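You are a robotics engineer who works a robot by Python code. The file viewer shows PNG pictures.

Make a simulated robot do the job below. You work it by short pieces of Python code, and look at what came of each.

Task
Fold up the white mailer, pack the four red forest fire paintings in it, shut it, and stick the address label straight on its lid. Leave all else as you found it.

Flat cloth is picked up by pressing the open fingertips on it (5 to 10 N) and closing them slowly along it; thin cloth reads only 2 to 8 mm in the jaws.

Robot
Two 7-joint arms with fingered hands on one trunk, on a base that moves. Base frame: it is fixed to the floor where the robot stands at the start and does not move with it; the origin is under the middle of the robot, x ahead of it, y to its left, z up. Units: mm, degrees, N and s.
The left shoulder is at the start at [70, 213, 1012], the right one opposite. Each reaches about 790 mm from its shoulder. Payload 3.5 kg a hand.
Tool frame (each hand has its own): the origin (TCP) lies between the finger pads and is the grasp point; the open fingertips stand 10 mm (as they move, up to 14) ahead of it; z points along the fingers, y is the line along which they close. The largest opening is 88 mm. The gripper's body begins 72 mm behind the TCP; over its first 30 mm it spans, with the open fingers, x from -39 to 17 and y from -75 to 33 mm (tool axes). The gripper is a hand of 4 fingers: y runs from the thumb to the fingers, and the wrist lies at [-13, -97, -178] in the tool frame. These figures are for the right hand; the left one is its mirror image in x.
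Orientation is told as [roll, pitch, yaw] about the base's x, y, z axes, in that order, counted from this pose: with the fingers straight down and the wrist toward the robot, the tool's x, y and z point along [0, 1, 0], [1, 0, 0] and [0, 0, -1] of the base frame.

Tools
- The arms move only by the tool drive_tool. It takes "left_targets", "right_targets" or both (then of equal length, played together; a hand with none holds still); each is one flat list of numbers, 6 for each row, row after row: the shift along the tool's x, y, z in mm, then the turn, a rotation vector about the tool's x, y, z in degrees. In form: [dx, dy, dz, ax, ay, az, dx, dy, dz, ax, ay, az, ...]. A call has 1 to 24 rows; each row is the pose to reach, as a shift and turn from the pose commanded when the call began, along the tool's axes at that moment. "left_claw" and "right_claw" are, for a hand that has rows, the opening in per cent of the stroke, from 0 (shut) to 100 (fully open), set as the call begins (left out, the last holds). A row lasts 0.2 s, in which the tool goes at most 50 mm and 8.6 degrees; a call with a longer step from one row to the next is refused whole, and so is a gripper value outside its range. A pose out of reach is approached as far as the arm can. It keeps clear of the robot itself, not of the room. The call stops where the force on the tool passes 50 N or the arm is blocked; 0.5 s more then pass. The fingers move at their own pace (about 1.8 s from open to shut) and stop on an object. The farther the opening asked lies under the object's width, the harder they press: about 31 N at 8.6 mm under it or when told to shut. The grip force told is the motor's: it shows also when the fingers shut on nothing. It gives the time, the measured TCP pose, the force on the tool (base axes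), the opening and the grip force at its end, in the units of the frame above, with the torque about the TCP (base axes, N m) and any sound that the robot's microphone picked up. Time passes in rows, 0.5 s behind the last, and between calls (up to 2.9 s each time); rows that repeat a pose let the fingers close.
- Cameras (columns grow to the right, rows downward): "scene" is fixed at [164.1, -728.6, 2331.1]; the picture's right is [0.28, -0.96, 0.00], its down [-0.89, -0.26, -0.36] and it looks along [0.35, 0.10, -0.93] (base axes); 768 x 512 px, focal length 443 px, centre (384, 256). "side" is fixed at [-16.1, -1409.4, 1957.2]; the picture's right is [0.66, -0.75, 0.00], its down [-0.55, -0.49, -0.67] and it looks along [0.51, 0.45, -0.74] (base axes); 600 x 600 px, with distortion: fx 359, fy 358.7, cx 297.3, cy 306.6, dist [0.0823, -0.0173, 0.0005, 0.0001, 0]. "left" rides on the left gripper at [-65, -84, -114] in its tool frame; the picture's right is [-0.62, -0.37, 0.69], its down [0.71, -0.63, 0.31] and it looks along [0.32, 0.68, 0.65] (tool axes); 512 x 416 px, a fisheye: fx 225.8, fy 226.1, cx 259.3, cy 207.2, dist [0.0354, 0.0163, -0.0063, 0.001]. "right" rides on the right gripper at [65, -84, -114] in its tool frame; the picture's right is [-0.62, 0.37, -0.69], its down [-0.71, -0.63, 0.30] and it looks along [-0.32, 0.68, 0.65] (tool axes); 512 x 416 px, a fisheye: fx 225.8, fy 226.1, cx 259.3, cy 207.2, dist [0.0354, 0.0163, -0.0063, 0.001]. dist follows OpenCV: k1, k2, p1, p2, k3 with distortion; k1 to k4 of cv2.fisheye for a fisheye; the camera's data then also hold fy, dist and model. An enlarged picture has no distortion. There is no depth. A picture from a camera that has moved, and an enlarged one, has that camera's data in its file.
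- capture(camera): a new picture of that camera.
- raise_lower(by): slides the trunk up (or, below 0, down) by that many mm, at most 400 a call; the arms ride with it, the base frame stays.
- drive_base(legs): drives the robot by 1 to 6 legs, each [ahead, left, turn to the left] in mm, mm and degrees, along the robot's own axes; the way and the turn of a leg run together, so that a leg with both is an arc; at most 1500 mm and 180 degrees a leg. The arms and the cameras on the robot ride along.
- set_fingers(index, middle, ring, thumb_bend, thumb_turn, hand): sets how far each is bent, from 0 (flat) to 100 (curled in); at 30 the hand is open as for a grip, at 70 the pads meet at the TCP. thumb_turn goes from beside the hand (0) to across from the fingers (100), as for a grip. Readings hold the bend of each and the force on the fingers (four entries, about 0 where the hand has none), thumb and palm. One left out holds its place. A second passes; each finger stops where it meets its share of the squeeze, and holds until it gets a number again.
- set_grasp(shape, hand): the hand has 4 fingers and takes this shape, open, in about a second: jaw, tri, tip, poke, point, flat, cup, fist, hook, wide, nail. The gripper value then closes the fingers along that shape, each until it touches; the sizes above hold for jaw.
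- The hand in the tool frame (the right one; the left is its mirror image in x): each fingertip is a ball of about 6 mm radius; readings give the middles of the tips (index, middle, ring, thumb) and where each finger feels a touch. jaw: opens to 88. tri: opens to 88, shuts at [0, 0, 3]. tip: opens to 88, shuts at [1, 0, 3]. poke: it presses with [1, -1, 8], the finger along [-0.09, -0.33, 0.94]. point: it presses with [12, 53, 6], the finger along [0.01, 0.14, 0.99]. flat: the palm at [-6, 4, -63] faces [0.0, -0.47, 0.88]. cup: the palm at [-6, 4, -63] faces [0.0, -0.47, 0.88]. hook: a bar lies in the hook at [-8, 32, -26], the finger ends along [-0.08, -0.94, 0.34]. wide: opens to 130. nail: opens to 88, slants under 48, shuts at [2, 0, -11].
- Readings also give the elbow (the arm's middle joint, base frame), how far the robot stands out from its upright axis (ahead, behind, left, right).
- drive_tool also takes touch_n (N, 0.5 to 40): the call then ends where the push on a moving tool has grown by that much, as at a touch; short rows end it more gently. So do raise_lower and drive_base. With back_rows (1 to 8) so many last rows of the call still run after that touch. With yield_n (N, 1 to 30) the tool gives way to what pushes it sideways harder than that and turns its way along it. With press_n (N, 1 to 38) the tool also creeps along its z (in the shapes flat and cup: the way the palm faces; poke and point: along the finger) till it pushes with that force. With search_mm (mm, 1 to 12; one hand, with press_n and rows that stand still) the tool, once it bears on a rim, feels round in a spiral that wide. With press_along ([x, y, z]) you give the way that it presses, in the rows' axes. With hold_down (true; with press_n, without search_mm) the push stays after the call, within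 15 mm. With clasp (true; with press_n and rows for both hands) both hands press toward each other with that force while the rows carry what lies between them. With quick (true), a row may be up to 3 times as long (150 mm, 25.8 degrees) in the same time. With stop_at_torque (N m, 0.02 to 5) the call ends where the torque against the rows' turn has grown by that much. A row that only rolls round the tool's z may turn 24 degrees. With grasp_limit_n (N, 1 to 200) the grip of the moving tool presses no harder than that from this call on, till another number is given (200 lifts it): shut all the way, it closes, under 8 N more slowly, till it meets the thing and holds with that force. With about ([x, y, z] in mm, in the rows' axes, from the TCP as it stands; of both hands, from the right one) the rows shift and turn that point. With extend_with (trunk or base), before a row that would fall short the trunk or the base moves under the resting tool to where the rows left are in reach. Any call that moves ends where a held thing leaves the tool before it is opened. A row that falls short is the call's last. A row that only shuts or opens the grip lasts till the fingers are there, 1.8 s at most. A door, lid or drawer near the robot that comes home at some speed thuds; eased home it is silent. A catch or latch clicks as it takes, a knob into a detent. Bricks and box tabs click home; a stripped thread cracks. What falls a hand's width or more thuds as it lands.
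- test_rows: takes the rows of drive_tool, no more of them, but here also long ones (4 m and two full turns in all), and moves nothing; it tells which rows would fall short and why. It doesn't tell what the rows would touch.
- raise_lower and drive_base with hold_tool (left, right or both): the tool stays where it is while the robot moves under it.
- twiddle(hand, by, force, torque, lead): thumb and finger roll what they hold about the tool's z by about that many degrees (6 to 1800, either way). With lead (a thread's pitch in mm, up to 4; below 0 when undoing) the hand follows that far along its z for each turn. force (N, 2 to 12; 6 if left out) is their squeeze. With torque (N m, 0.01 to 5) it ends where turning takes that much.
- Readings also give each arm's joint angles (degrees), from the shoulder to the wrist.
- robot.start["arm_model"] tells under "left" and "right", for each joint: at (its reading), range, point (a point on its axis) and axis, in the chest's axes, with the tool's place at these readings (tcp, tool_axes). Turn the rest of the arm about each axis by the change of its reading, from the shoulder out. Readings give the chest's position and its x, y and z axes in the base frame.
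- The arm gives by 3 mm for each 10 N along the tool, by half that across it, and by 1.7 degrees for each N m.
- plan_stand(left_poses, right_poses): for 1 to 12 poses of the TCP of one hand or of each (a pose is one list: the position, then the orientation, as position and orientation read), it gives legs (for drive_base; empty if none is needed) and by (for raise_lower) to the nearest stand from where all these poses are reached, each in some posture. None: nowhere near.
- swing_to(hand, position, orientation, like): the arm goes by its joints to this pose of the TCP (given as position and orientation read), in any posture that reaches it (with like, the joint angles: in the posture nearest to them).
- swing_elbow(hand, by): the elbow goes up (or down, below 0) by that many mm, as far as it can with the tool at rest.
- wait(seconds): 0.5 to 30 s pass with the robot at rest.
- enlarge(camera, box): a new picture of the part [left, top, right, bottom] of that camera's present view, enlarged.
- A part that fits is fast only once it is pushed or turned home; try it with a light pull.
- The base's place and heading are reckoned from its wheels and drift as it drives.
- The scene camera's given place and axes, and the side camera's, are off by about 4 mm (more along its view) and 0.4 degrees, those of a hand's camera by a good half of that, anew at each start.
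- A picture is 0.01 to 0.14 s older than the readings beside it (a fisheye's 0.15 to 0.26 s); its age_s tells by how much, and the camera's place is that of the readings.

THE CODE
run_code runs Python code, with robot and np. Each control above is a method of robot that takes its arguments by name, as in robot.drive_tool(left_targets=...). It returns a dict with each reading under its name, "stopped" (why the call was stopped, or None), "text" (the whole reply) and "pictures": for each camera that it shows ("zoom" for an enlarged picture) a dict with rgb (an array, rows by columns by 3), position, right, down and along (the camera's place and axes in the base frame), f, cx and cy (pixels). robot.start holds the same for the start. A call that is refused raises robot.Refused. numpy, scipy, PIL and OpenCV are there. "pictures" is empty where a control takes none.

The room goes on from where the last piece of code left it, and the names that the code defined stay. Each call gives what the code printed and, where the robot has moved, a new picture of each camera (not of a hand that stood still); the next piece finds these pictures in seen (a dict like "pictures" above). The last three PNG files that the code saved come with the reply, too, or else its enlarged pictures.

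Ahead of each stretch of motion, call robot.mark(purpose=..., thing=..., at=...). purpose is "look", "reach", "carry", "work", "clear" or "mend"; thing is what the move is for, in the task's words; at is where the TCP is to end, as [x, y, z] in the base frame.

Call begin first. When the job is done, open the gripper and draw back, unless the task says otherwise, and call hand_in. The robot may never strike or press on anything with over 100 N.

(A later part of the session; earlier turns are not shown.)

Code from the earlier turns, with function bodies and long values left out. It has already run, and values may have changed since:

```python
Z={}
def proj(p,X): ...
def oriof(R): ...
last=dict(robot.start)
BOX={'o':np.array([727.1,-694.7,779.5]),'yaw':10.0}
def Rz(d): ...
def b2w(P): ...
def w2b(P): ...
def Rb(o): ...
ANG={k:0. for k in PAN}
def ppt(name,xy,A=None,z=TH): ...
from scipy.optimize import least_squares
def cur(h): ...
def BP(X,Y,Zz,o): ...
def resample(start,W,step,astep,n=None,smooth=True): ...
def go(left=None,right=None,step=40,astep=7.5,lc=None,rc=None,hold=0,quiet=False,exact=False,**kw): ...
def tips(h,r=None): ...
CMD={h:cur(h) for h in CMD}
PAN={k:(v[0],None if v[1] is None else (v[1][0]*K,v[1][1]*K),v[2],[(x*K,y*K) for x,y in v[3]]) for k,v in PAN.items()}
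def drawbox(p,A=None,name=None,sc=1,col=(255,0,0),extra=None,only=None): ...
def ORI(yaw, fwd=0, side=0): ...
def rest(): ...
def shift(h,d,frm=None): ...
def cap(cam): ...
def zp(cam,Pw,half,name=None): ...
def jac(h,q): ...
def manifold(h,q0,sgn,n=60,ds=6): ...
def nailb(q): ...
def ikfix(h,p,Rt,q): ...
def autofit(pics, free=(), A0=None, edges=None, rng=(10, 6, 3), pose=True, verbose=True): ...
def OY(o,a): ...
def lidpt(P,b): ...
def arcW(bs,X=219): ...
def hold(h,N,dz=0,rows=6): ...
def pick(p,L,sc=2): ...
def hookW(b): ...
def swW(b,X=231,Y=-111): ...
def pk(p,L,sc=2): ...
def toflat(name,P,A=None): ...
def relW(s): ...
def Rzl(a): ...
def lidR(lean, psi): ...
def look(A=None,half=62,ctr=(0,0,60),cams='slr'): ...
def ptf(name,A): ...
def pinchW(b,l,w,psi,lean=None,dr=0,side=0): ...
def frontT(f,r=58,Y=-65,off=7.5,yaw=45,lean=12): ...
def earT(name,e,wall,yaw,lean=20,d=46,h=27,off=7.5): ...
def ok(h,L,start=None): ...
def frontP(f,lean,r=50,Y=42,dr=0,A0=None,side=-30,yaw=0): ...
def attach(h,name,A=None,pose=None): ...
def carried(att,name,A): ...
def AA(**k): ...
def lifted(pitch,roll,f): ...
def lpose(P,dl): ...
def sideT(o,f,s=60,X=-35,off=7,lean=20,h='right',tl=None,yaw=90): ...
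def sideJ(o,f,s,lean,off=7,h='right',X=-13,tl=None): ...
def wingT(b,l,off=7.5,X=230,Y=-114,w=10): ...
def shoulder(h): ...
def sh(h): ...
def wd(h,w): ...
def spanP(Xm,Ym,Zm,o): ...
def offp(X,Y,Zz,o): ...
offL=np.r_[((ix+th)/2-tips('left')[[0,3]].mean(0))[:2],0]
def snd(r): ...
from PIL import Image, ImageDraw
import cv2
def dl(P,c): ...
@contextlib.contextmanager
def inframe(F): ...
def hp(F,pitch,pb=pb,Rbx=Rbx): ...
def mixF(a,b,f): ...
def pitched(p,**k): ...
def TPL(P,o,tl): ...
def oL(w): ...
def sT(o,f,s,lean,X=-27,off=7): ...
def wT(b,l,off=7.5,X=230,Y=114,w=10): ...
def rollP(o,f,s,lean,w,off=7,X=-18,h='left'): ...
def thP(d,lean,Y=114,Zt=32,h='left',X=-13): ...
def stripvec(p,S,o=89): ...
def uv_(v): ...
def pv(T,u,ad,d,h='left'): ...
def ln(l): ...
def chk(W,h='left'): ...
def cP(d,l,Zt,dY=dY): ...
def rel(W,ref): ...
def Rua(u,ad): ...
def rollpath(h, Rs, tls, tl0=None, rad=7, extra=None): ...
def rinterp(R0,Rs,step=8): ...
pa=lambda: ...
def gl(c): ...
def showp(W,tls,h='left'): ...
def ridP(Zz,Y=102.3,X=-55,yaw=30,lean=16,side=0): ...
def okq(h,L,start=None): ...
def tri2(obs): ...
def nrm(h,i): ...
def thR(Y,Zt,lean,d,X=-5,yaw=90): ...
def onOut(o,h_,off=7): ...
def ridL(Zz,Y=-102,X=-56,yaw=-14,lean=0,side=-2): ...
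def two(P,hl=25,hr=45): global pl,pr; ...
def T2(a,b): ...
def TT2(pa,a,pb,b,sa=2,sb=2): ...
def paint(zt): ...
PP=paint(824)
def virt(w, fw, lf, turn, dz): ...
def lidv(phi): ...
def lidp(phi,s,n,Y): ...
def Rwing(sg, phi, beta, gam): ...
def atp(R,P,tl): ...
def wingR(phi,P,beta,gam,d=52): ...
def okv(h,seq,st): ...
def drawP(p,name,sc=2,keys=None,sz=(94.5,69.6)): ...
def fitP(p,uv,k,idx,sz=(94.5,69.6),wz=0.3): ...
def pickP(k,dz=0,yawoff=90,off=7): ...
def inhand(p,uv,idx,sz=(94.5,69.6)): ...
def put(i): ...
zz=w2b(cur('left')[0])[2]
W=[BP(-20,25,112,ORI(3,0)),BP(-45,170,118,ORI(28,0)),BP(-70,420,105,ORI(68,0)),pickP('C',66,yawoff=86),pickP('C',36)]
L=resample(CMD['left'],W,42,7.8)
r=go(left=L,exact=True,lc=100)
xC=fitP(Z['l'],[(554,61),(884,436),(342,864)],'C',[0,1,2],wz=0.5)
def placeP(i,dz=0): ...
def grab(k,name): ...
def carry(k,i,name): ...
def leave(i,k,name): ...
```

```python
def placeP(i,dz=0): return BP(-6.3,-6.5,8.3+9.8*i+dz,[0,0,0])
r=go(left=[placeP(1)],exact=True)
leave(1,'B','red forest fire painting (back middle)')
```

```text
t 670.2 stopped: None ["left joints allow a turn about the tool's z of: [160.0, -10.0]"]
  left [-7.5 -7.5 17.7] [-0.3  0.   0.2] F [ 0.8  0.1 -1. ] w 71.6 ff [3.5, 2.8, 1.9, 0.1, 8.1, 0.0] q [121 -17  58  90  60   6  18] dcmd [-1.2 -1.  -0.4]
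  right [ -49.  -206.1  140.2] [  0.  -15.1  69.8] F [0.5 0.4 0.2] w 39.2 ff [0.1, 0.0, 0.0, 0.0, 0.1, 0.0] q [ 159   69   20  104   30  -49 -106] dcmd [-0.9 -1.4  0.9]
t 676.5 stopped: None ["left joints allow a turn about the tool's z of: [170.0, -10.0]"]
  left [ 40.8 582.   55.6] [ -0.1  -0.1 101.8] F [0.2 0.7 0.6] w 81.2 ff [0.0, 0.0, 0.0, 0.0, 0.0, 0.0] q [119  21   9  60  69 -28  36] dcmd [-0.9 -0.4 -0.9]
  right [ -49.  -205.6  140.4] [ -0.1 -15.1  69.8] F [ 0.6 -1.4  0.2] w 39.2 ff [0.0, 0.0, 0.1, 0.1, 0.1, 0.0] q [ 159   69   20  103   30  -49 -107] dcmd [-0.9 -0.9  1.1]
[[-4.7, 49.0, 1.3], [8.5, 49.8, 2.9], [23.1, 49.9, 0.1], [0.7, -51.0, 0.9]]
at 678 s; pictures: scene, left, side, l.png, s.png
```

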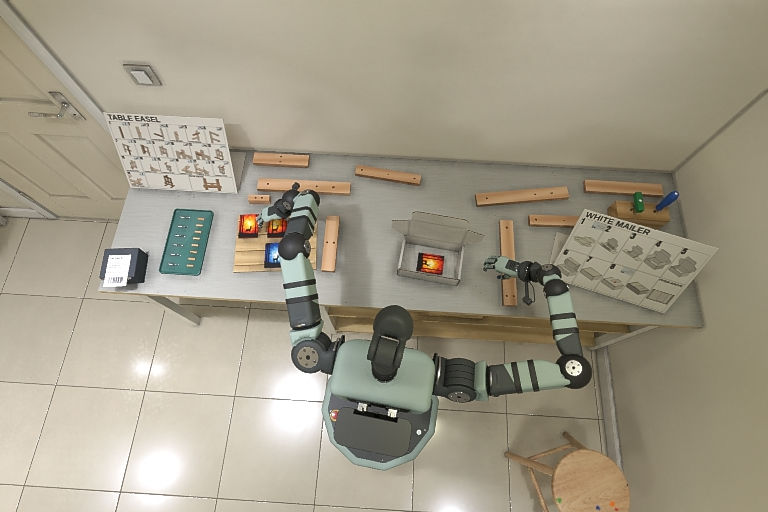

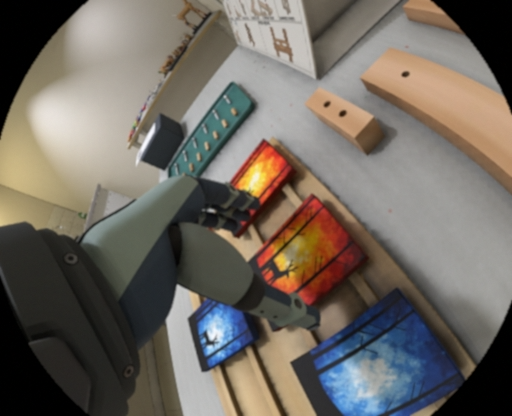

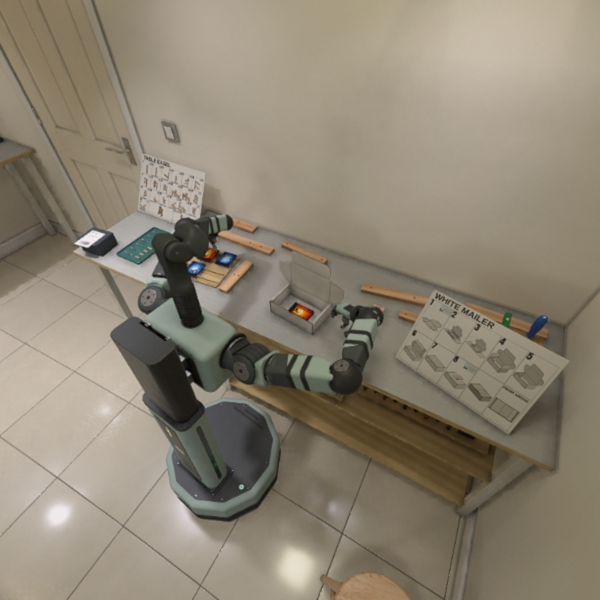

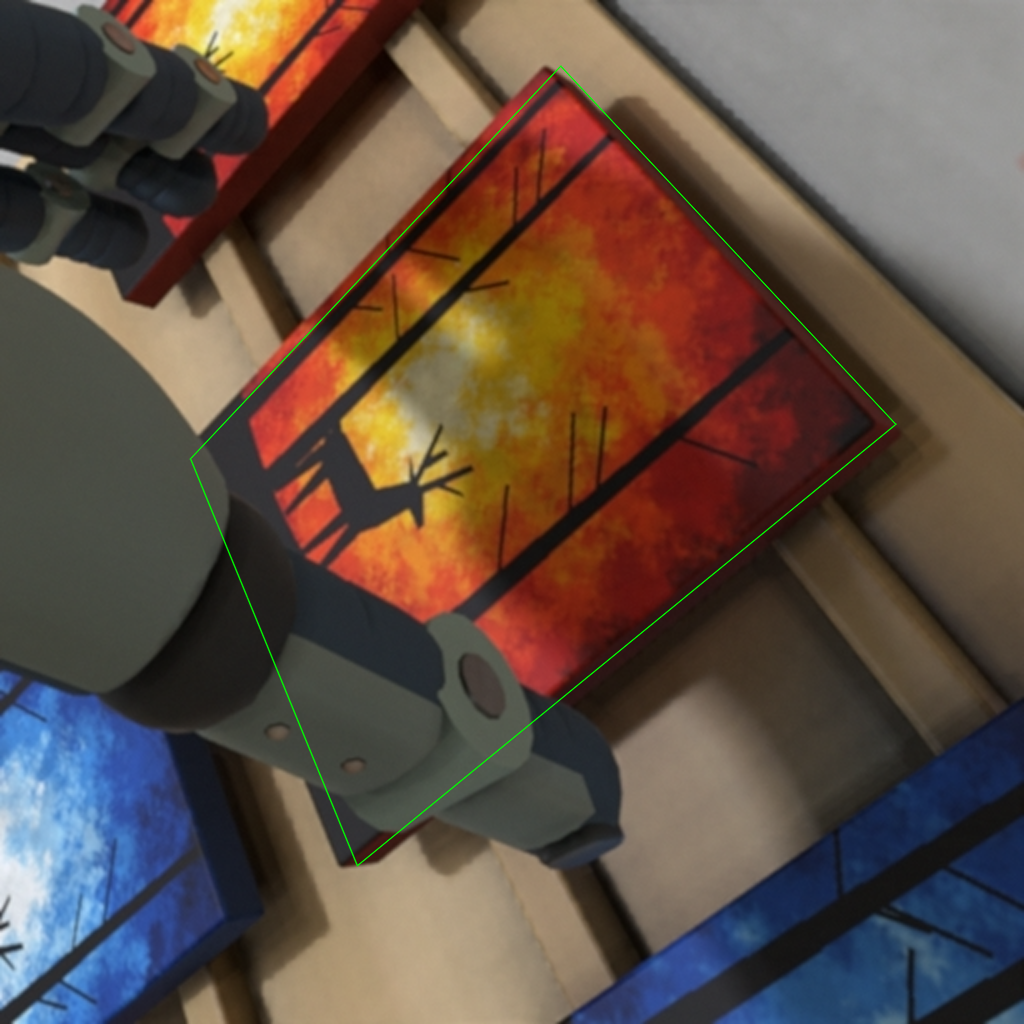

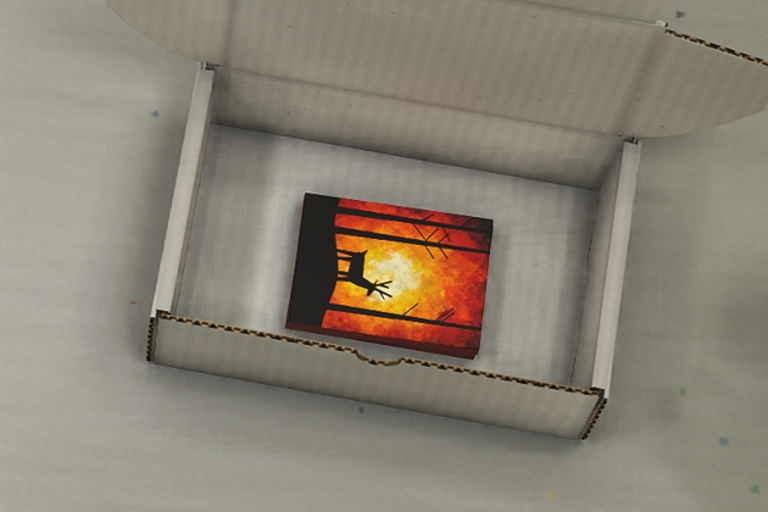

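```python
xB=fitP(Z['l'],[(546,67),(873,425),(341,866)],'B',[0,1,2],wz=0.5)
PP['B']=(np.r_[xB[:2],822.5],PP['B'][1])
grab('B','');carry('B',2,'red forest fire painting (back middle)')
Z['l']=zp('left',cur('left')[0],85,'a.png')
assert abs(last['left_contact_force'][2])<8
leave(2,'A','red forest fire painting (back left)')
```

```text
B [ 736.  -177.   823.5   17.8] shift in rack axes [-1.7  0.9  1.2] [-0.5  0.2  0.5  0.1 -0.1 -0.3 -0.2]
Traceback (most recent call last):
  File "code334", line 3, in <module>
    grab('B','');carry('B',2,'red forest fire painting (back middle)')
    ~~~~^^^^^^^^
  File "code332", line 5, in grab
    r=go(left=L,exact=True,quiet=True);assert not r['stopped'] and max(last['left_finger forces'])<3,last['left_finger forces']
                                              ^^^^^^^^^^^^^^^^^^^^^^^^^^^^^^^^^^^^^^^^^^^^^^^^^^^^^^
AssertionError: [0.1, 0.0, 3.4, 0.1, 0.0, 0.1]
at 681 s; pictures: scene, left, side
```

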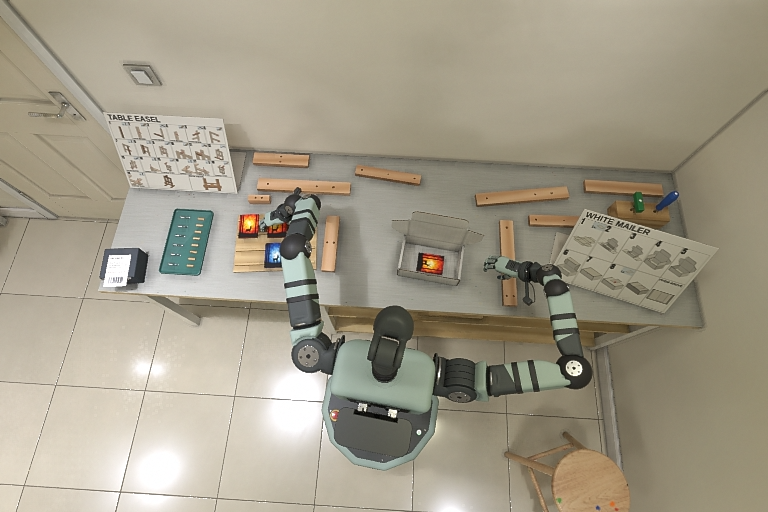

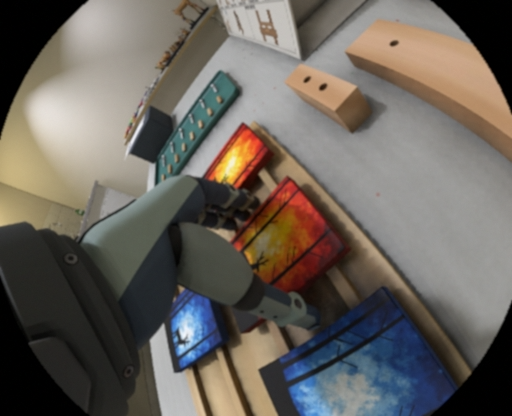

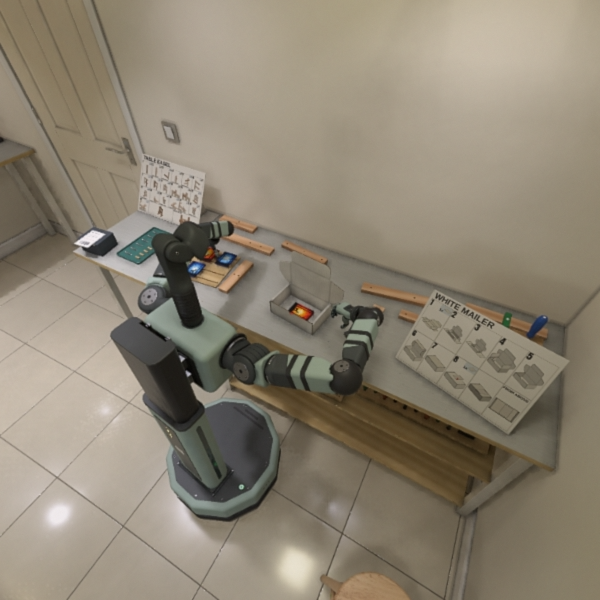

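```python
print(last['left_touch'],last['left_fingertips'],last['left_position'])
PP['B']=(PP['B'][0]+Rz(18)@[2,0,1],PP['B'][1])
r=go(left=[pickP('B')]*2,exact=True,lc=60,grasp_limit_n=10);print(last['left_touch'])
assert 60<last['left_width']<76
pl0=placeP
def placeP(i,dz=0): return BP(-6.3,-8.3,7.8+9.8*i+dz,[0,0,0])
carry('B',2,'red forest fire painting (back middle)')
Z['l']=zp('left',cur('left')[0],85,'a.png')
```

```text
[None, None, [26.6, 56.4, 4.8], None] [[-4.7, 49.0, 1.3], [8.5, 49.8, 2.9], [23.1, 51.1, 0.1], [0.7, -51.0, 0.9]] [745.2, -176.5, 820.9]
t 682.5 stopped: None ["left joints allow a turn about the tool's z of: [170.0, -10.0]"]
  left [ 43.5 581.6  21.2] [  0.1   0.5 102.2] F [-0.6  0.4  0.6] w 67.6 ff [2.2, 0.0, 1.4, 0.1, 3.6, 0.0] q [114  22  10  59  66 -27  39] dcmd [ 1.7 -1.9 -0.5]
  right [ -49.1 -205.5  140.4] [ -0.1 -15.1  69.8] F [ 0.1  0.6 -0.1] w 39.2 ff [0.1, 0.0, 0.0, 0.0, 0.0, 0.0] q [ 160   69   20  103   30  -49 -107] dcmd [-1.2 -1.1  1.4]
[[-4.2, 32.6, 3.0], None, [22.8, 33.0, -0.1], [-1.2, -37.5, -0.4]]
t 689.2 stopped: None ["left joints allow a turn about the tool's z of: [150.0, 0.0]"]
  left [-0.4 -9.6 30. ] [-0.3 -0.4  0.3] F [0.7 0.1 0.8] w 64.7 ff [6.4, 1.0, 1.5, 0.0, 8.9, 0.1] q [123 -18  56  90  58   4  18] dcmd [ 5.9 -1.3  2.6]
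  right [ -49.  -206.1  140.2] [  0.  -15.1  69.8] F [-0.3 -0.2  1. ] w 39.2 ff [0.0, 0.0, 0.0, 0.1, 0.0, 0.0] q [ 159   69   20  104   30  -49 -106] dcmd [-1.1 -1.7  1.2]
at 689 s; pictures: scene, left, side, a.png
```

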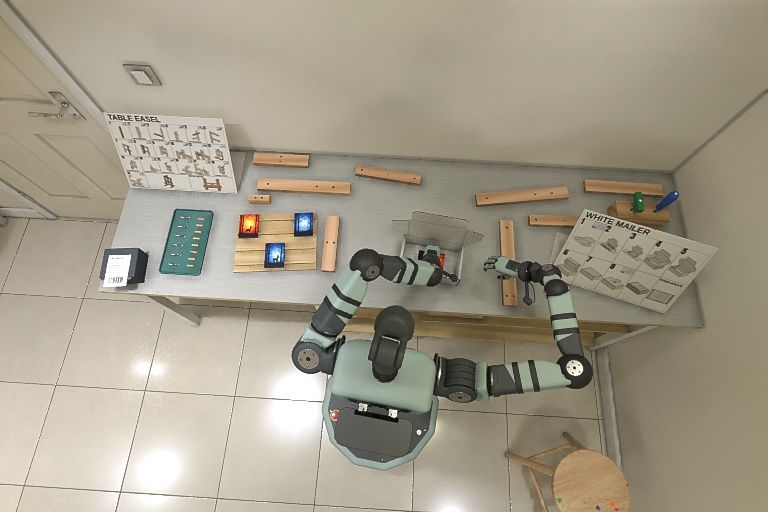

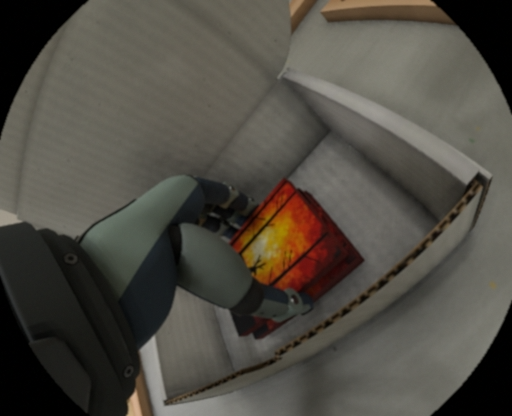

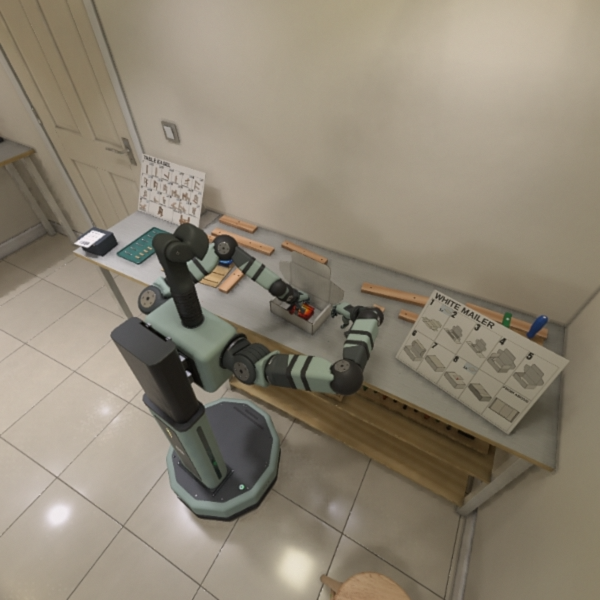

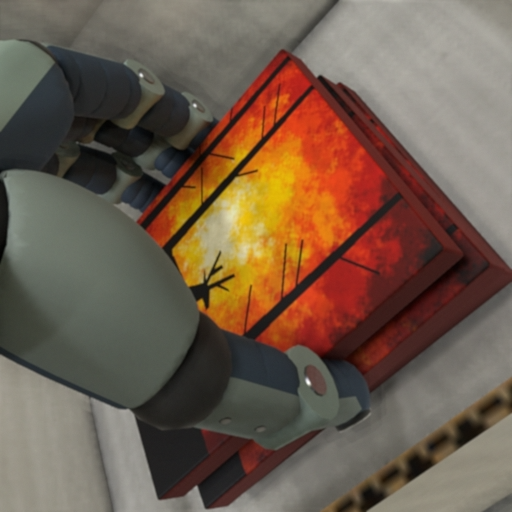

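```python
rest();print(w2b(cur('left')[0]))
r=go(left=[placeP(2,2),placeP(2,0)],exact=True)
Z['l']=zp('left',cur('left')[0],85,'a.png')
leave(2,'A','red forest fire painting (back left)')
```

```text
[-1.5 -8.8 28.5]
t 690.1 stopped: None ["left joints allow a turn about the tool's z of: [160.0, 0.0]"]
  left [-7.1 -9.7 29.8] [-0.4  0.3 -0.2] F [-0.5  0.8 -0.7] w 64.7 ff [6.2, 1.1, 1.5, 0.1, 8.9, 0.0] q [124 -17  57  91  57   3  18] dcmd [-0.8 -1.4  2.4]
  right [ -49.  -206.2  140.1] [  0.  -15.1  69.8] F [-0.2  0.4  0.6] w 39.2 ff [0.0, 0.1, 0.0, 0.1, 0.1, 0.1] q [ 159   69   20  104   30  -49 -106] dcmd [-0.8 -1.7  1.7]
t 696.9 stopped: None ["left joints allow a turn about the tool's z of: [140.0, -20.0]"]
  left [ 23.5 686.5  55.8] [  0.2   0.5 101.9] F [-0.5 -0.4  0.8] w 81.8 ff [0.0, 0.0, 0.1, 0.0, 0.0, 0.1] q [113  29   3  44  63 -32  23] dcmd [ 1.7 -0.7 -0.7]
  right [ -47.3 -206.1  139.1] [ -0.1 -15.   69.8] F [0.  0.4 0.1] w 39.2 ff [0.0, 0.0, 0.1, 0.0, 0.0, 0.0] q [ 159   69   20  103   30  -49 -107] dcmd [ 0.9 -1.6  0.7]
[[-5.0, 48.1, 3.4], [8.9, 49.5, 3.9], [23.3, 49.7, 0.5], [0.5, -50.2, 0.4]]
at 697 s; pictures: scene, left, side, a.png, l.png, s.png
```

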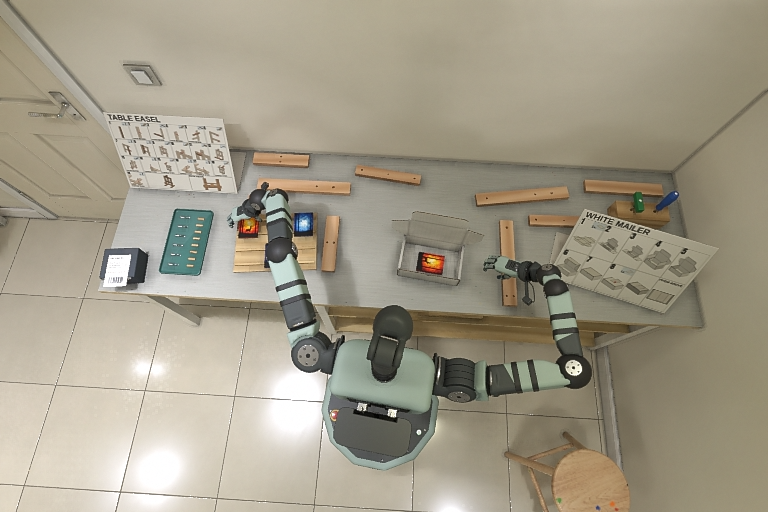

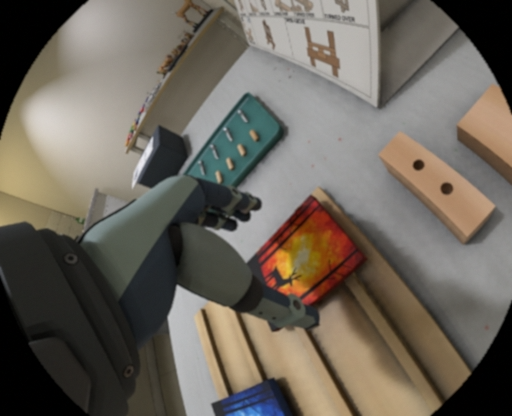

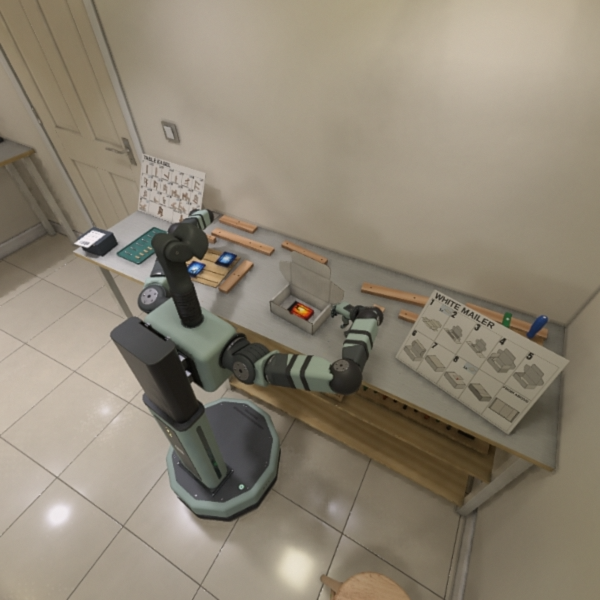

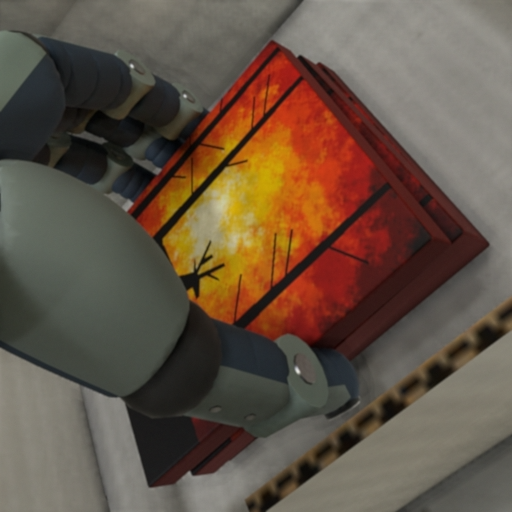

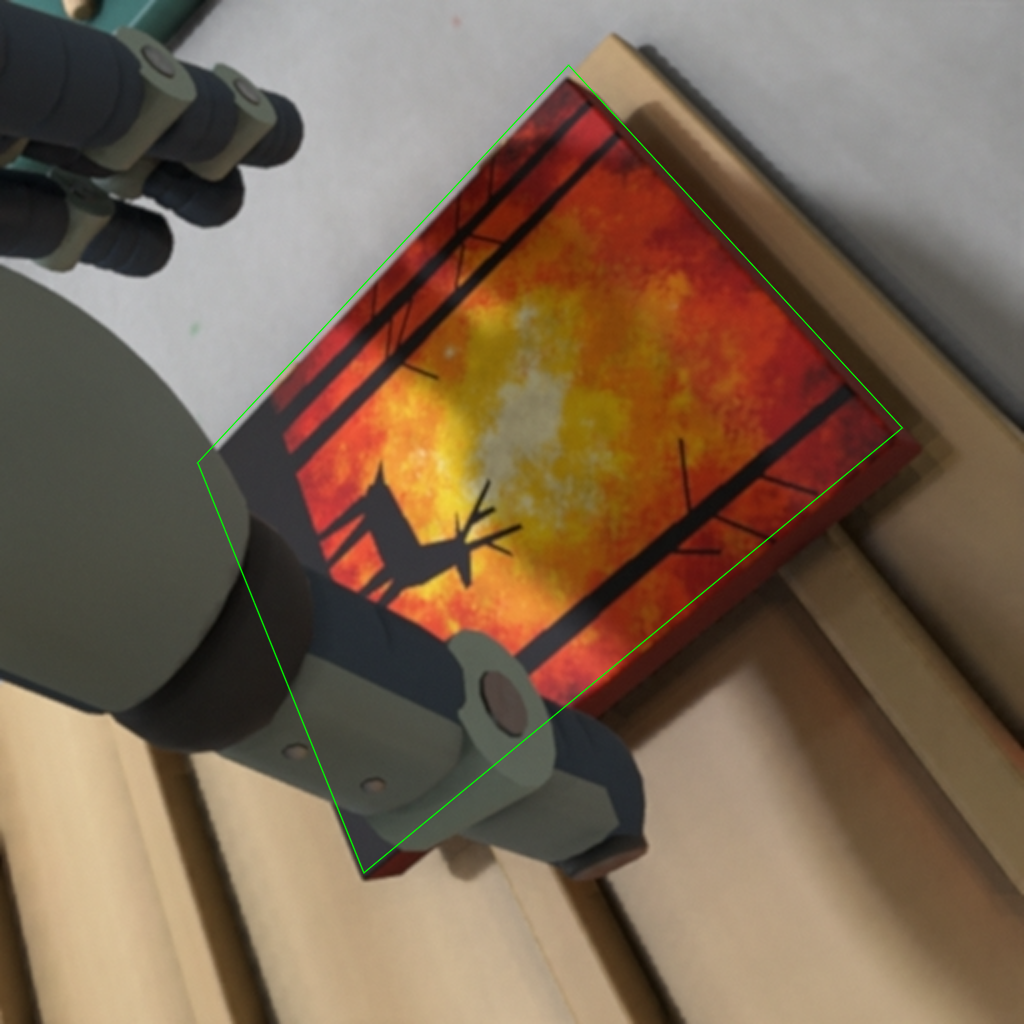

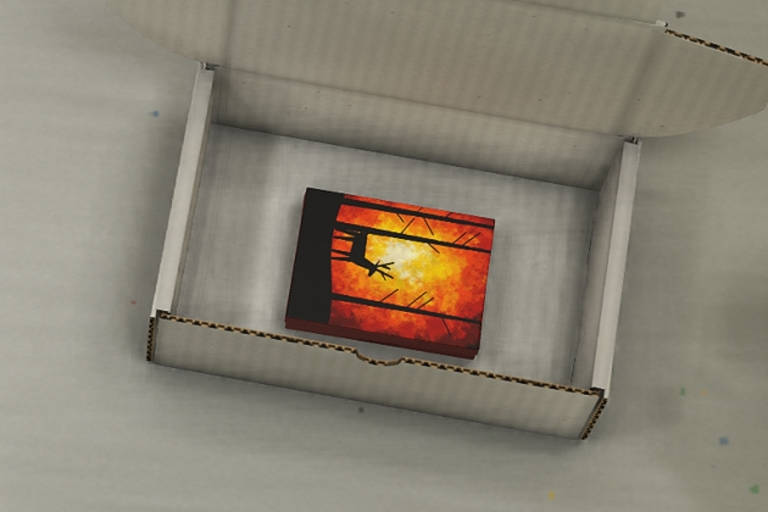

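```python
xA=fitP(Z['l'],[(568,79),(894,442),(362,880)],'A',[0,1,2],wz=0.5)
PP['A']=(np.r_[xA[:2],822.8]+Rz(18)@[1.5,0,0],PP['A'][1])
grab('A','')
def placeP(i,dz=0): return BP(-6.3,-8.5,8.3+9.8*i+dz,[0,0,0])
carry('A',3,'red forest fire painting (back left)')
rest();print(w2b(cur('left')[0]))
Z['l']=zp('left',cur('left')[0],85,'a.png')
```

```text
A [705.7 -75.9 820.7  17.7] shift in rack axes [-1.9 -0.2 -1.6] [-0.8 -0.4  0.5  0.4 -0.  -0.2 -1.6]
grip 72.3 [3.5, 2.1, 1.3, 0.0, 6.9, 0.0] [714.5, -72.9, 821.8]
t 706.9 stopped: None ["left joints allow a turn about the tool's z of: [150.0, 0.0]"]
  left [ -1.7 -10.2  39.4] [0.1 0.1 0.2] F [0.2 0.1 3. ] w 70.1 ff [2.8, 2.5, 2.2, 0.0, 8.3, 0.0] q [125 -17  56  89  57   1  18] dcmd [ 4.6 -1.7  1.7]
  right [ -47.9 -206.8  137.9] [ -0.1 -15.1  69.8] F [-0.5 -0.   0.1] w 39.2 ff [0.0, 0.0, 0.0, 0.1, 0.0, 0.1] q [ 159   69   20  103   30  -49 -106] dcmd [ 0.9 -2.8 -0.3]
[-0.3 -7.9 40.5]
at 707 s; pictures: scene, left, side, a.png
```

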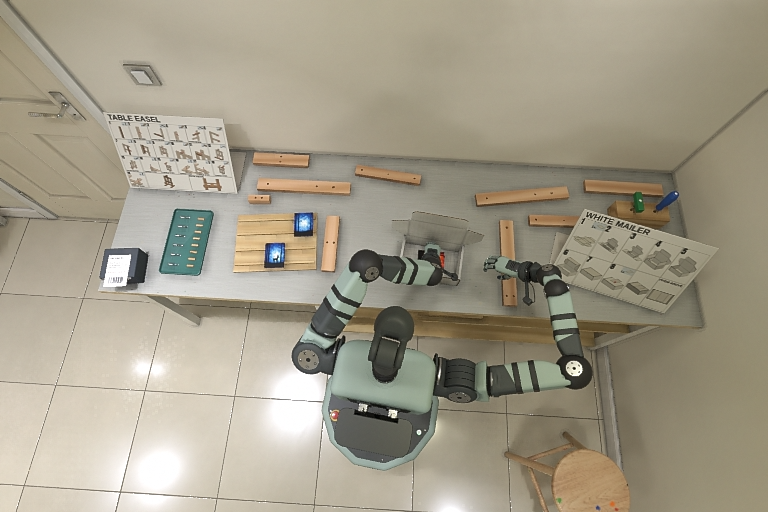

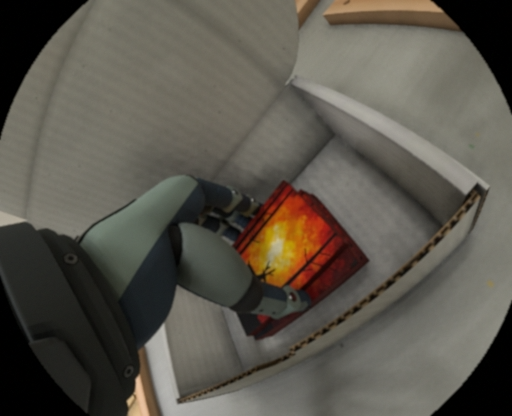

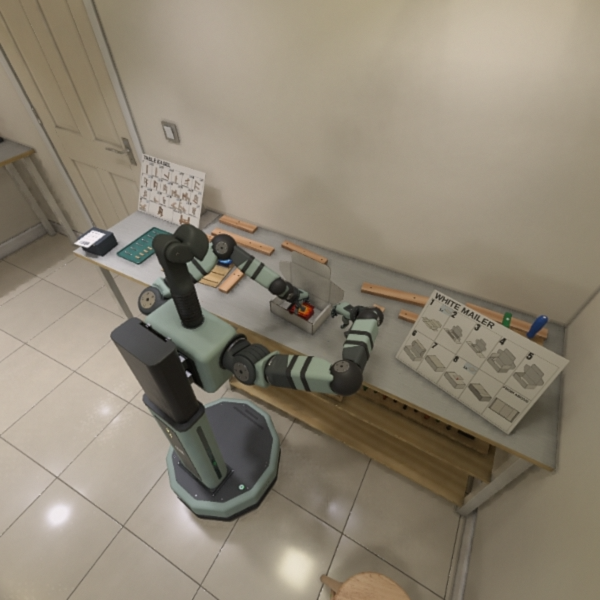

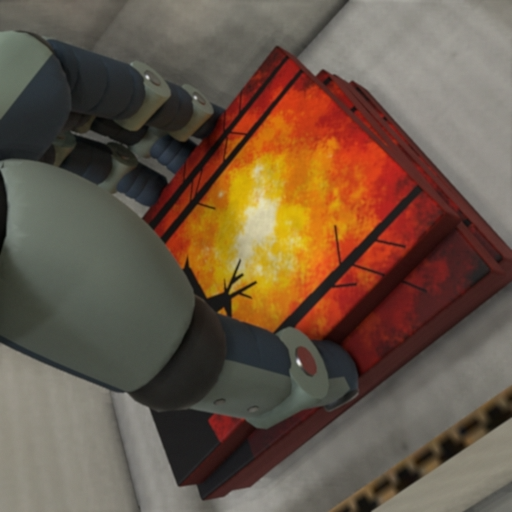

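```python
r=go(left=[shift('left',d) for d in ([-1,0,1.5],[-6,-1,1.5],[-8.5,-1.5,0],[-8.5,-1.5,-1.5])],exact=True)
Z['l']=zp('left',cur('left')[0],85,'a.png')
def handS(h,a=50):
    S=[]
    def cap_(p,q,r0,r1,n=4):
        for f in np.linspace(0,1,n): S.append(list(np.array(p)*(1-f)+np.array(q)*f)+[r0*(1-f)+r1*f])
    for x,dz in ((5,0),(-9,0.5),(-23,-2.5)):
        pip=[x,0.55*a+25,-27+dz-(50-a)*0.05];cap_([x,a,2.5+dz],pip,6,8,5);cap_(pip,[x,27,-62+dz],8,8.5)
    for x in (-25,-9,6): cap_([x,18,-70],[x*0.8-2,-32,-105],12,15)
    mcp=[0,-0.4*a-16,-36];cap_([0,-a,2],mcp,6.5,9,5);cap_([0,mcp[1]+3,-46],[0,-22,-70],14,17,3)
    cap_([-13,-55,-130],[-13,-97,-178],38,45,3);cap_([15,-68,-135],[70,-94,-124],8,10);S.append([70,-94,-124,22])
    S=np.array(S,float)
    if h=='left': S[:,0]*=-1
    return S
def panelpts(A,names=None,st=6):
    out={}
    for k in names or PAN:
        Q=np.array(PAN[k][3],np.float32);g=np.array([(x,y) for x in np.arange(Q[:,0].min(),Q[:,0].max(),st) for y in np.arange(Q[:,1].min(),Q[:,1].max(),st) if cv2.pointPolygonTest(Q,(float(x),float(y)),False)>=0])
        e=np.vstack([np.linspace(Q[i],Q[(i+1)%len(Q)],max(2,int(np.linalg.norm(Q[i]-Q[(i+1)%len(Q)])/4))) for i in range(len(Q))])
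        out[k]=ppt(k,np.vstack([g,e]) if len(g) else e,A,1)
    return out
from scipy.spatial import cKDTree
def hw(h,w,a=50):
    S=handS(h,a);return w2b(w[0]+S[:,:3]@w[1].T)+(offL if h=='left' else 0),S[:,3]
def clr(h,w,A,a=50,names=('lid','tuck','wingL','wingR','front','topL','topR')):
    P,rr=hw(h,w,a);o={}
    for k,Q in panelpts(A,names).items():
        d=cKDTree(Q).query(P)[0]-rr-1;i=d.argmin()
        if d[i]<15:o[k]=(round(float(d[i])),int(i))
    zmin=(P[:,2]-rr).min()
    if zmin<40:o['z']=round(zmin)
    return o
def clr2(wl,wr,al=50,ar=50):
    P,r1=hw('left',wl,al);Q,r2=hw('right',wr,ar);return round(float((np.linalg.norm(P[:,None]-Q[None],axis=2)-r1[:,None]-r2[None]).min()))
p=zp('right',cur('left')[0]+[0,0,70],110);im=cv2.resize(p['rgb'].astype(np.uint8),None,fx=2,fy=2);P,rr=hw('left',cur('left'),39)
for q,r_ in zip(b2w(P),rr):
    u,v=proj(p,q)[0]*2;cv2.circle(im,(int(u),int(v)),int(2*r_*p['f']/np.linalg.norm(q-p['position'])),(0,255,0),1)
Image.fromarray(im).save('b.png');print(len(rr))
```

```text
t 708.0 stopped: None ["left joints allow a turn about the tool's z of: [160.0, 0.0]"]
  left [ -9.8 -10.8  38.6] [ 0.3 -0.2  0.2] F [0.2 1.  4.3] w 68.9 ff [2.8, 3.2, 2.5, 0.0, 7.8, 0.1] q [123 -16  61  90  62   4  17] dcmd [-1.  -1.4 -0.4]
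  right [ -47.7 -206.8  137.9] [ -0.1 -15.1  69.8] F [-0.2 -0.6  0.6] w 39.2 ff [0.0, 0.1, 0.0, 0.0, 0.1, 0.0] q [ 159   69   20  103   30  -49 -106] dcmd [ 1.1 -2.  -1.5]
55
at 708 s; pictures: scene, left, side, a.png, b.png
```

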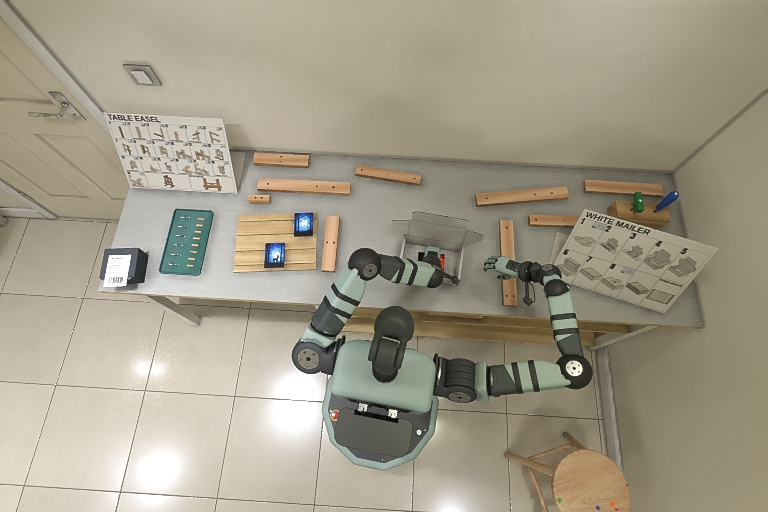

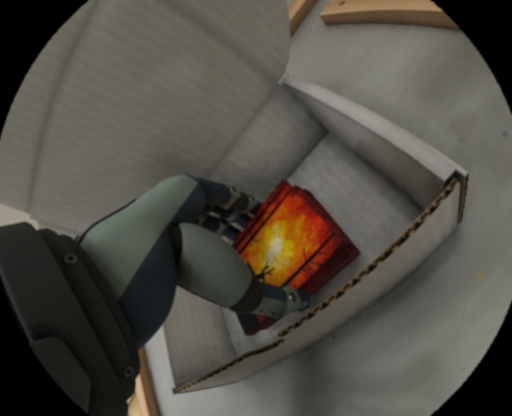

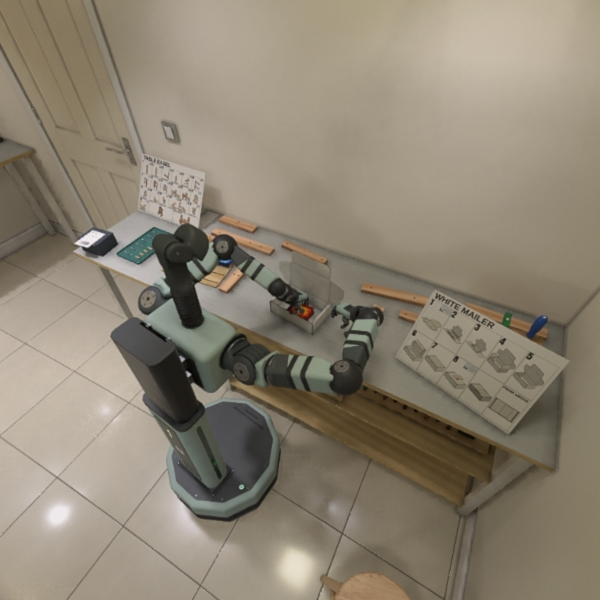

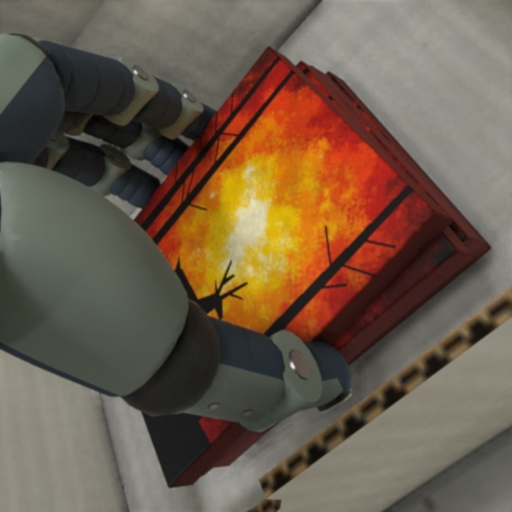

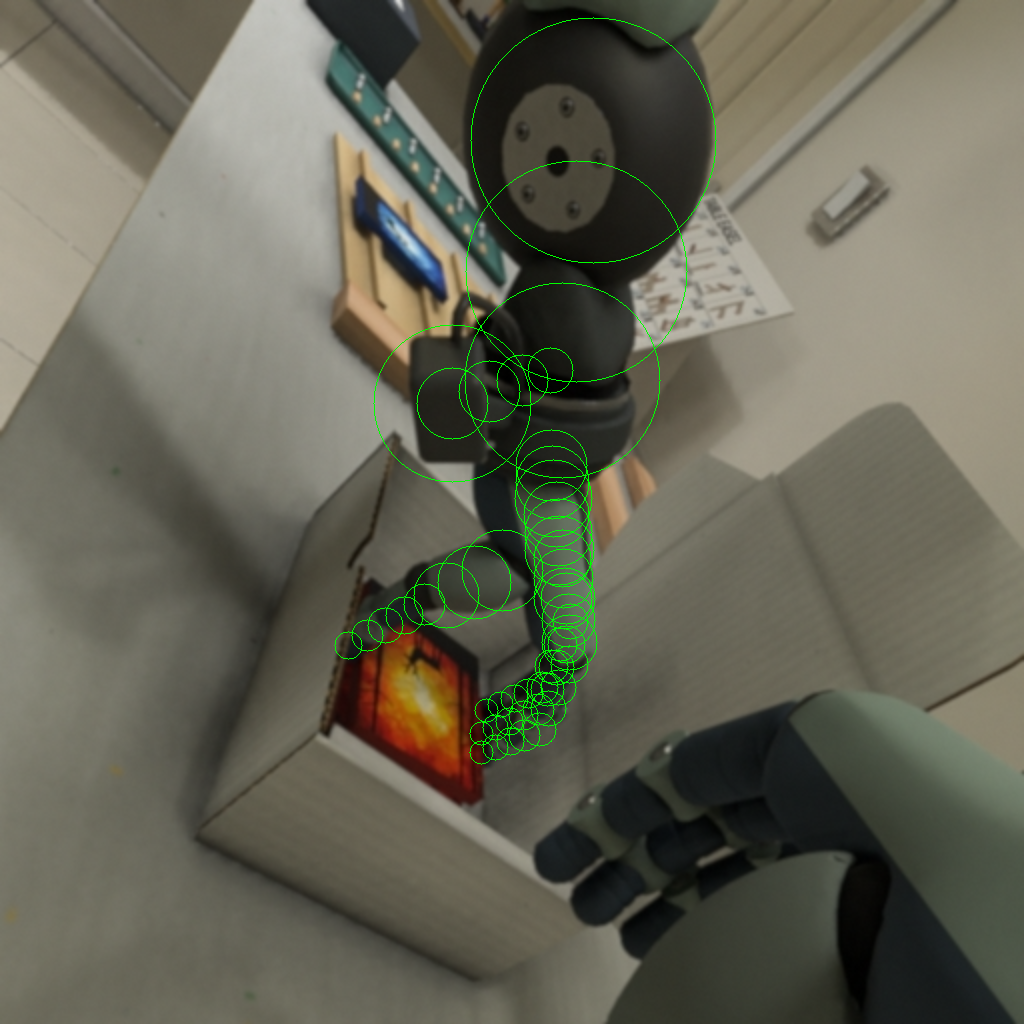

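```python
def Rpsi(sg,psi,gam):
    p,g=np.radians([psi,gam]);z=np.array([np.cos(p)*np.cos(g),-sg*np.sin(p)*np.cos(g),-np.sin(g)]);y=np.array([np.sin(p),sg*np.cos(p),0]);return Rz(BOX['yaw'])@np.array([np.cross(y,z),y,z]).T
offL=np.array([3.,-1.,0.])
def stopL(psi,gam,X=58,Y=30,Zz=152): return atp(Rpsi(1,psi,gam),np.array([X,Y,Zz])-offL,[-5,26,2.5])
def tuckpt(th,r,phi=90,off=7.5,Y=0):
    t=np.radians(th);return lidp(phi,130.1+r*np.cos(t)+off*np.sin(t),r*np.sin(t)-off*np.cos(t),Y)
def swR(th,r,yaw=12,lean=0,Y=-32,off=7.5,phi=90): return atp(Rb(ORI(yaw,lean)),tuckpt(th,r,phi,off,Y),[-9,26,3])
SW=[(0,52),(15,51),(30,50),(45,48),(60,47),(75,46),(90,46),(105,46),(118,46)]
for psi,gam in ((50,15),(62,20),(70,10)):
    w=stopL(psi,gam);W=[shift('left',[0,0,62]),BP(-15,25,130,ORI(-20,18,-22)),stopL(psi,gam,X=40,Y=36,Zz=150),w]
    L=resample(CMD['left'],W,35,8);print(psi,gam,oriof(Rz(-BOX['yaw'])@w[1]),len(L),okq('left',L)[:200],wd('left',w))
    print([clr('left',x,ANG,26) for x in L[2::2]]);print(clr('left',w,AA(tuck=118),26),[clr2(w,swR(*s),26,26) for s in SW[::2]])
WR=[BP(20,-165,215,ORI(40,5)),swR(0,52,off=22,Y=-95,yaw=20),swR(0,52,off=14)]
LR=resample(CMD['right'],WR,35,8)+[swR(*s) for s in SW]
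print(okq('right',LR)[:200],len(LR),[wd('right',x) for x in LR[::3]]);print([clr('right',x,ANG,26) for x in LR[:-9]]);print([clr('right',swR(*s),AA(tuck=s[0]),26) for s in SW])
```

```text
50 15 [-75.   0.  40.] 17 every row is in reach 350
[{}, {}, {}, {}, {}, {}, {}, {'lid': (3, 0)}]
{'lid': (3, 0), 'tuck': (-7, 35)} [94, 84, 66, 44, 22]
62 20 [-70.   0.  28.] 15 every row is in reach 339
[{}, {}, {}, {}, {}, {}, {'lid': (3, 3)}]
{'lid': (3, 3), 'tuck': (-10, 35)} [89, 80, 64, 45, 26]
70 10 [-80.   0.  20.] 16 every row is in reach 343
[{}, {}, {}, {}, {}, {}, {}]
{'lid': (-1, 4), 'tuck': (-1, 35)} [100, 95, 78, 56, 38]
right hand would fall short: row 17, 18 (row 17: the arm would meet the other arm; short by 8.0 mm and 0.0 degrees; the last pose is in reach with the trunk moved by -50.0 mm; with extend_with the rob 18 [402, 411, 443, 430, 393, 364]
[{}, {}, {}, {}, {}, {'tuck': (2, 1)}, {'tuck': (9, 0)}, {'tuck': (6, 0)}, {'tuck': (3, 0)}]
[{'tuck': (-3, 0)}, {'tuck': (-3, 0)}, {'tuck': (-2, 0)}, {'tuck': (-1, 0)}, {'tuck': (-1, 9)}, {'tuck': (0, 9)}, {'tuck': (0, 9)}, {'tuck': (0, 9)}, {'tuck': (1, 9)}]
at 708 s; pictures: scene, side
```

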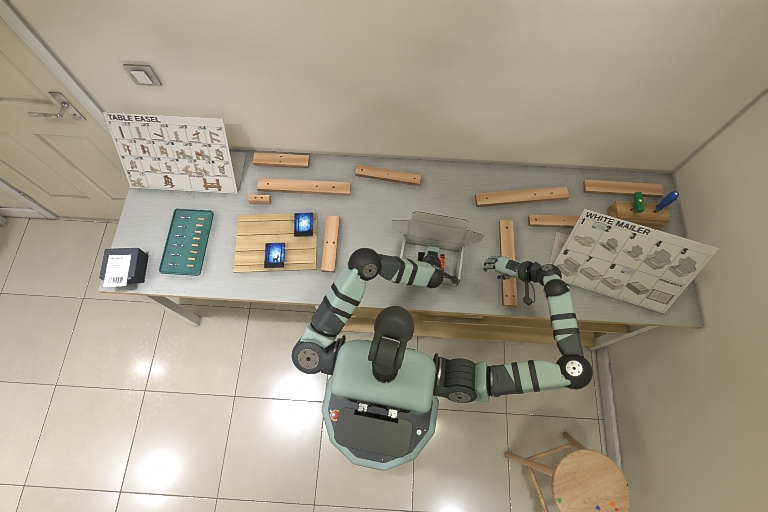

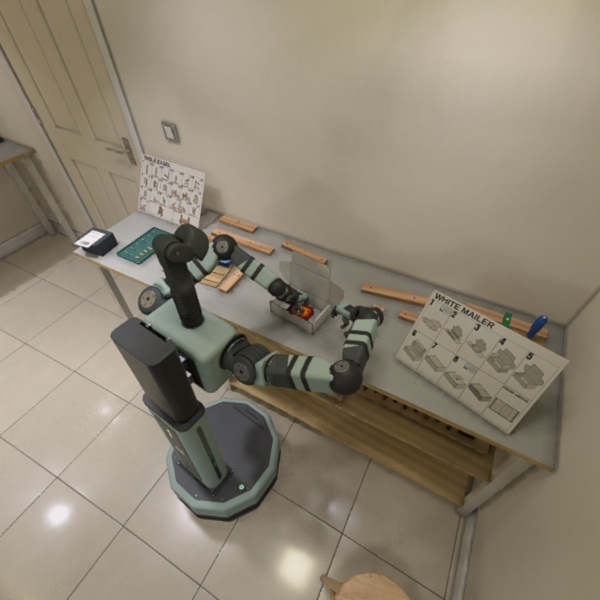

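```python
def stopL(psi,gam,X=58.5,Y=30,Zz=148): return atp(Rpsi(1,psi,gam),np.array([X,Y,Zz])-offL,[-5,45.5,2.5])
w=stopL(64,8);W=[shift('left',[0,0,30]),shift('left',[-3,0,60]),BP(-18,25,125,ORI(-18,15,-20)),stopL(64,12,X=44,Y=36,Zz=146),w]
LL=[shift('left',[0,0,9])]+resample(shift('left',[0,0,9]),W,32,8)
print(okq('left',LL)[:200],len(LL),[clr('left',x,ANG,45.5) for x in LL[2:]],clr('left',w,AA(tuck=116),45.5),[clr2(w,swR(*s),45.5,26) for s in SW[::2]])
WR=[BP(20,-175,215,ORI(40,5)),swR(0,52,off=26,Y=-105,yaw=20),swR(0,52,off=16)]
LR=resample(CMD['right'],WR,35,8,len(LL));print(okq('right',LR)[:200],[clr('right',x,ANG,26) for x in LR],[clr2(a_,b_,45.5,26) for a_,b_ in zip(LL,LR)])
assert ok('left',LL) and ok('right',LR)
robot.mark(purpose='clear',thing='red forest fire paintings in the mailer',at=LL[3][0].tolist())
r=go(left=[shift('left',[0,0,1])],exact=True,lc=90,quiet=True);assert last['left_width']>74
robot.mark(purpose='reach',thing='lid and tuck flap of the mailer',at=LR[-1][0].tolist())
r=go(left=LL,right=LR,exact=True);rest();print(tips('left')+offL,tips('right'))
def look3(A,ctr=(20,0,130),h=48,only=('bottom','front','lid','wingL','wingR','tuck')):
    Z['s']=zp('scene',b2w(ctr),h);drawbox(Z['s'],A,'s.png',2,only=only)
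    for c in ('left','right'):
        Z[c[0]]=cap(c);drawbox(Z[c[0]],A,c[0]+'.png',2,only=only)
look3(ANG)
```

```text
every row is in reach 16 [{}, {}, {}, {}, {}, {}, {}, {}, {}, {}, {}, {}, {}, {'lid': (2, 0)}] {'lid': (2, 0), 'tuck': (5, 35)} [104, 96, 78, 57, 37]
every row is in reach [{}, {}, {}, {}, {}, {}, {}, {}, {}, {}, {'tuck': (8, 0)}, {'tuck': (13, 0)}, {'tuck': (11, 0)}, {'tuck': (9, 0)}, {'tuck': (7, 0)}, {'tuck': (5, 0)}] [83, 88, 108, 142, 156, 159, 165, 162, 157, 154, 153, 152, 141, 130, 121, 105]
t 713.8 stopped: None ["left joints allow a turn about the tool's z of: [0.0, 0.0]", "right joints allow a turn about the tool's z of: [70.0, -120.0]"]
  left [ 10.3  12.9 140.3] [-82.1   0.1  26. ] F [-0.1  0.4 -0.3] w 79.6 ff [0.0, 0.1, 0.1, 0.1, 0.0, 0.1] q [111  14  42 122 -36  72   5] dcmd [-3.  -1.  -3.1]
  right [ 55.5 -31.1 255.1] [ 0.  -0.2 11.9] F [0.3 0.6 0.4] w 39.2 ff [0.0, 0.0, 0.1, 0.0, 0.0, 0.1] q [150  21  47  93  47 -23 -27] dcmd [-0.2 -2.5  0.5]
[[ 58.9  27.9 143.2]
 [ 55.8  29.1 128.9]
 [ 54.2  34.9 116.1]
 [-24.4 -10.8 139.3]] [[ 82.7 -19.6 252.2]
 [ 85.6 -34.3 250.7]
 [ 89.  -47.4 255.2]
 [ 32.1 -35.7 253.6]]
at 714 s; pictures: scene, right, left, side, s.png, l.png, r.png
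```

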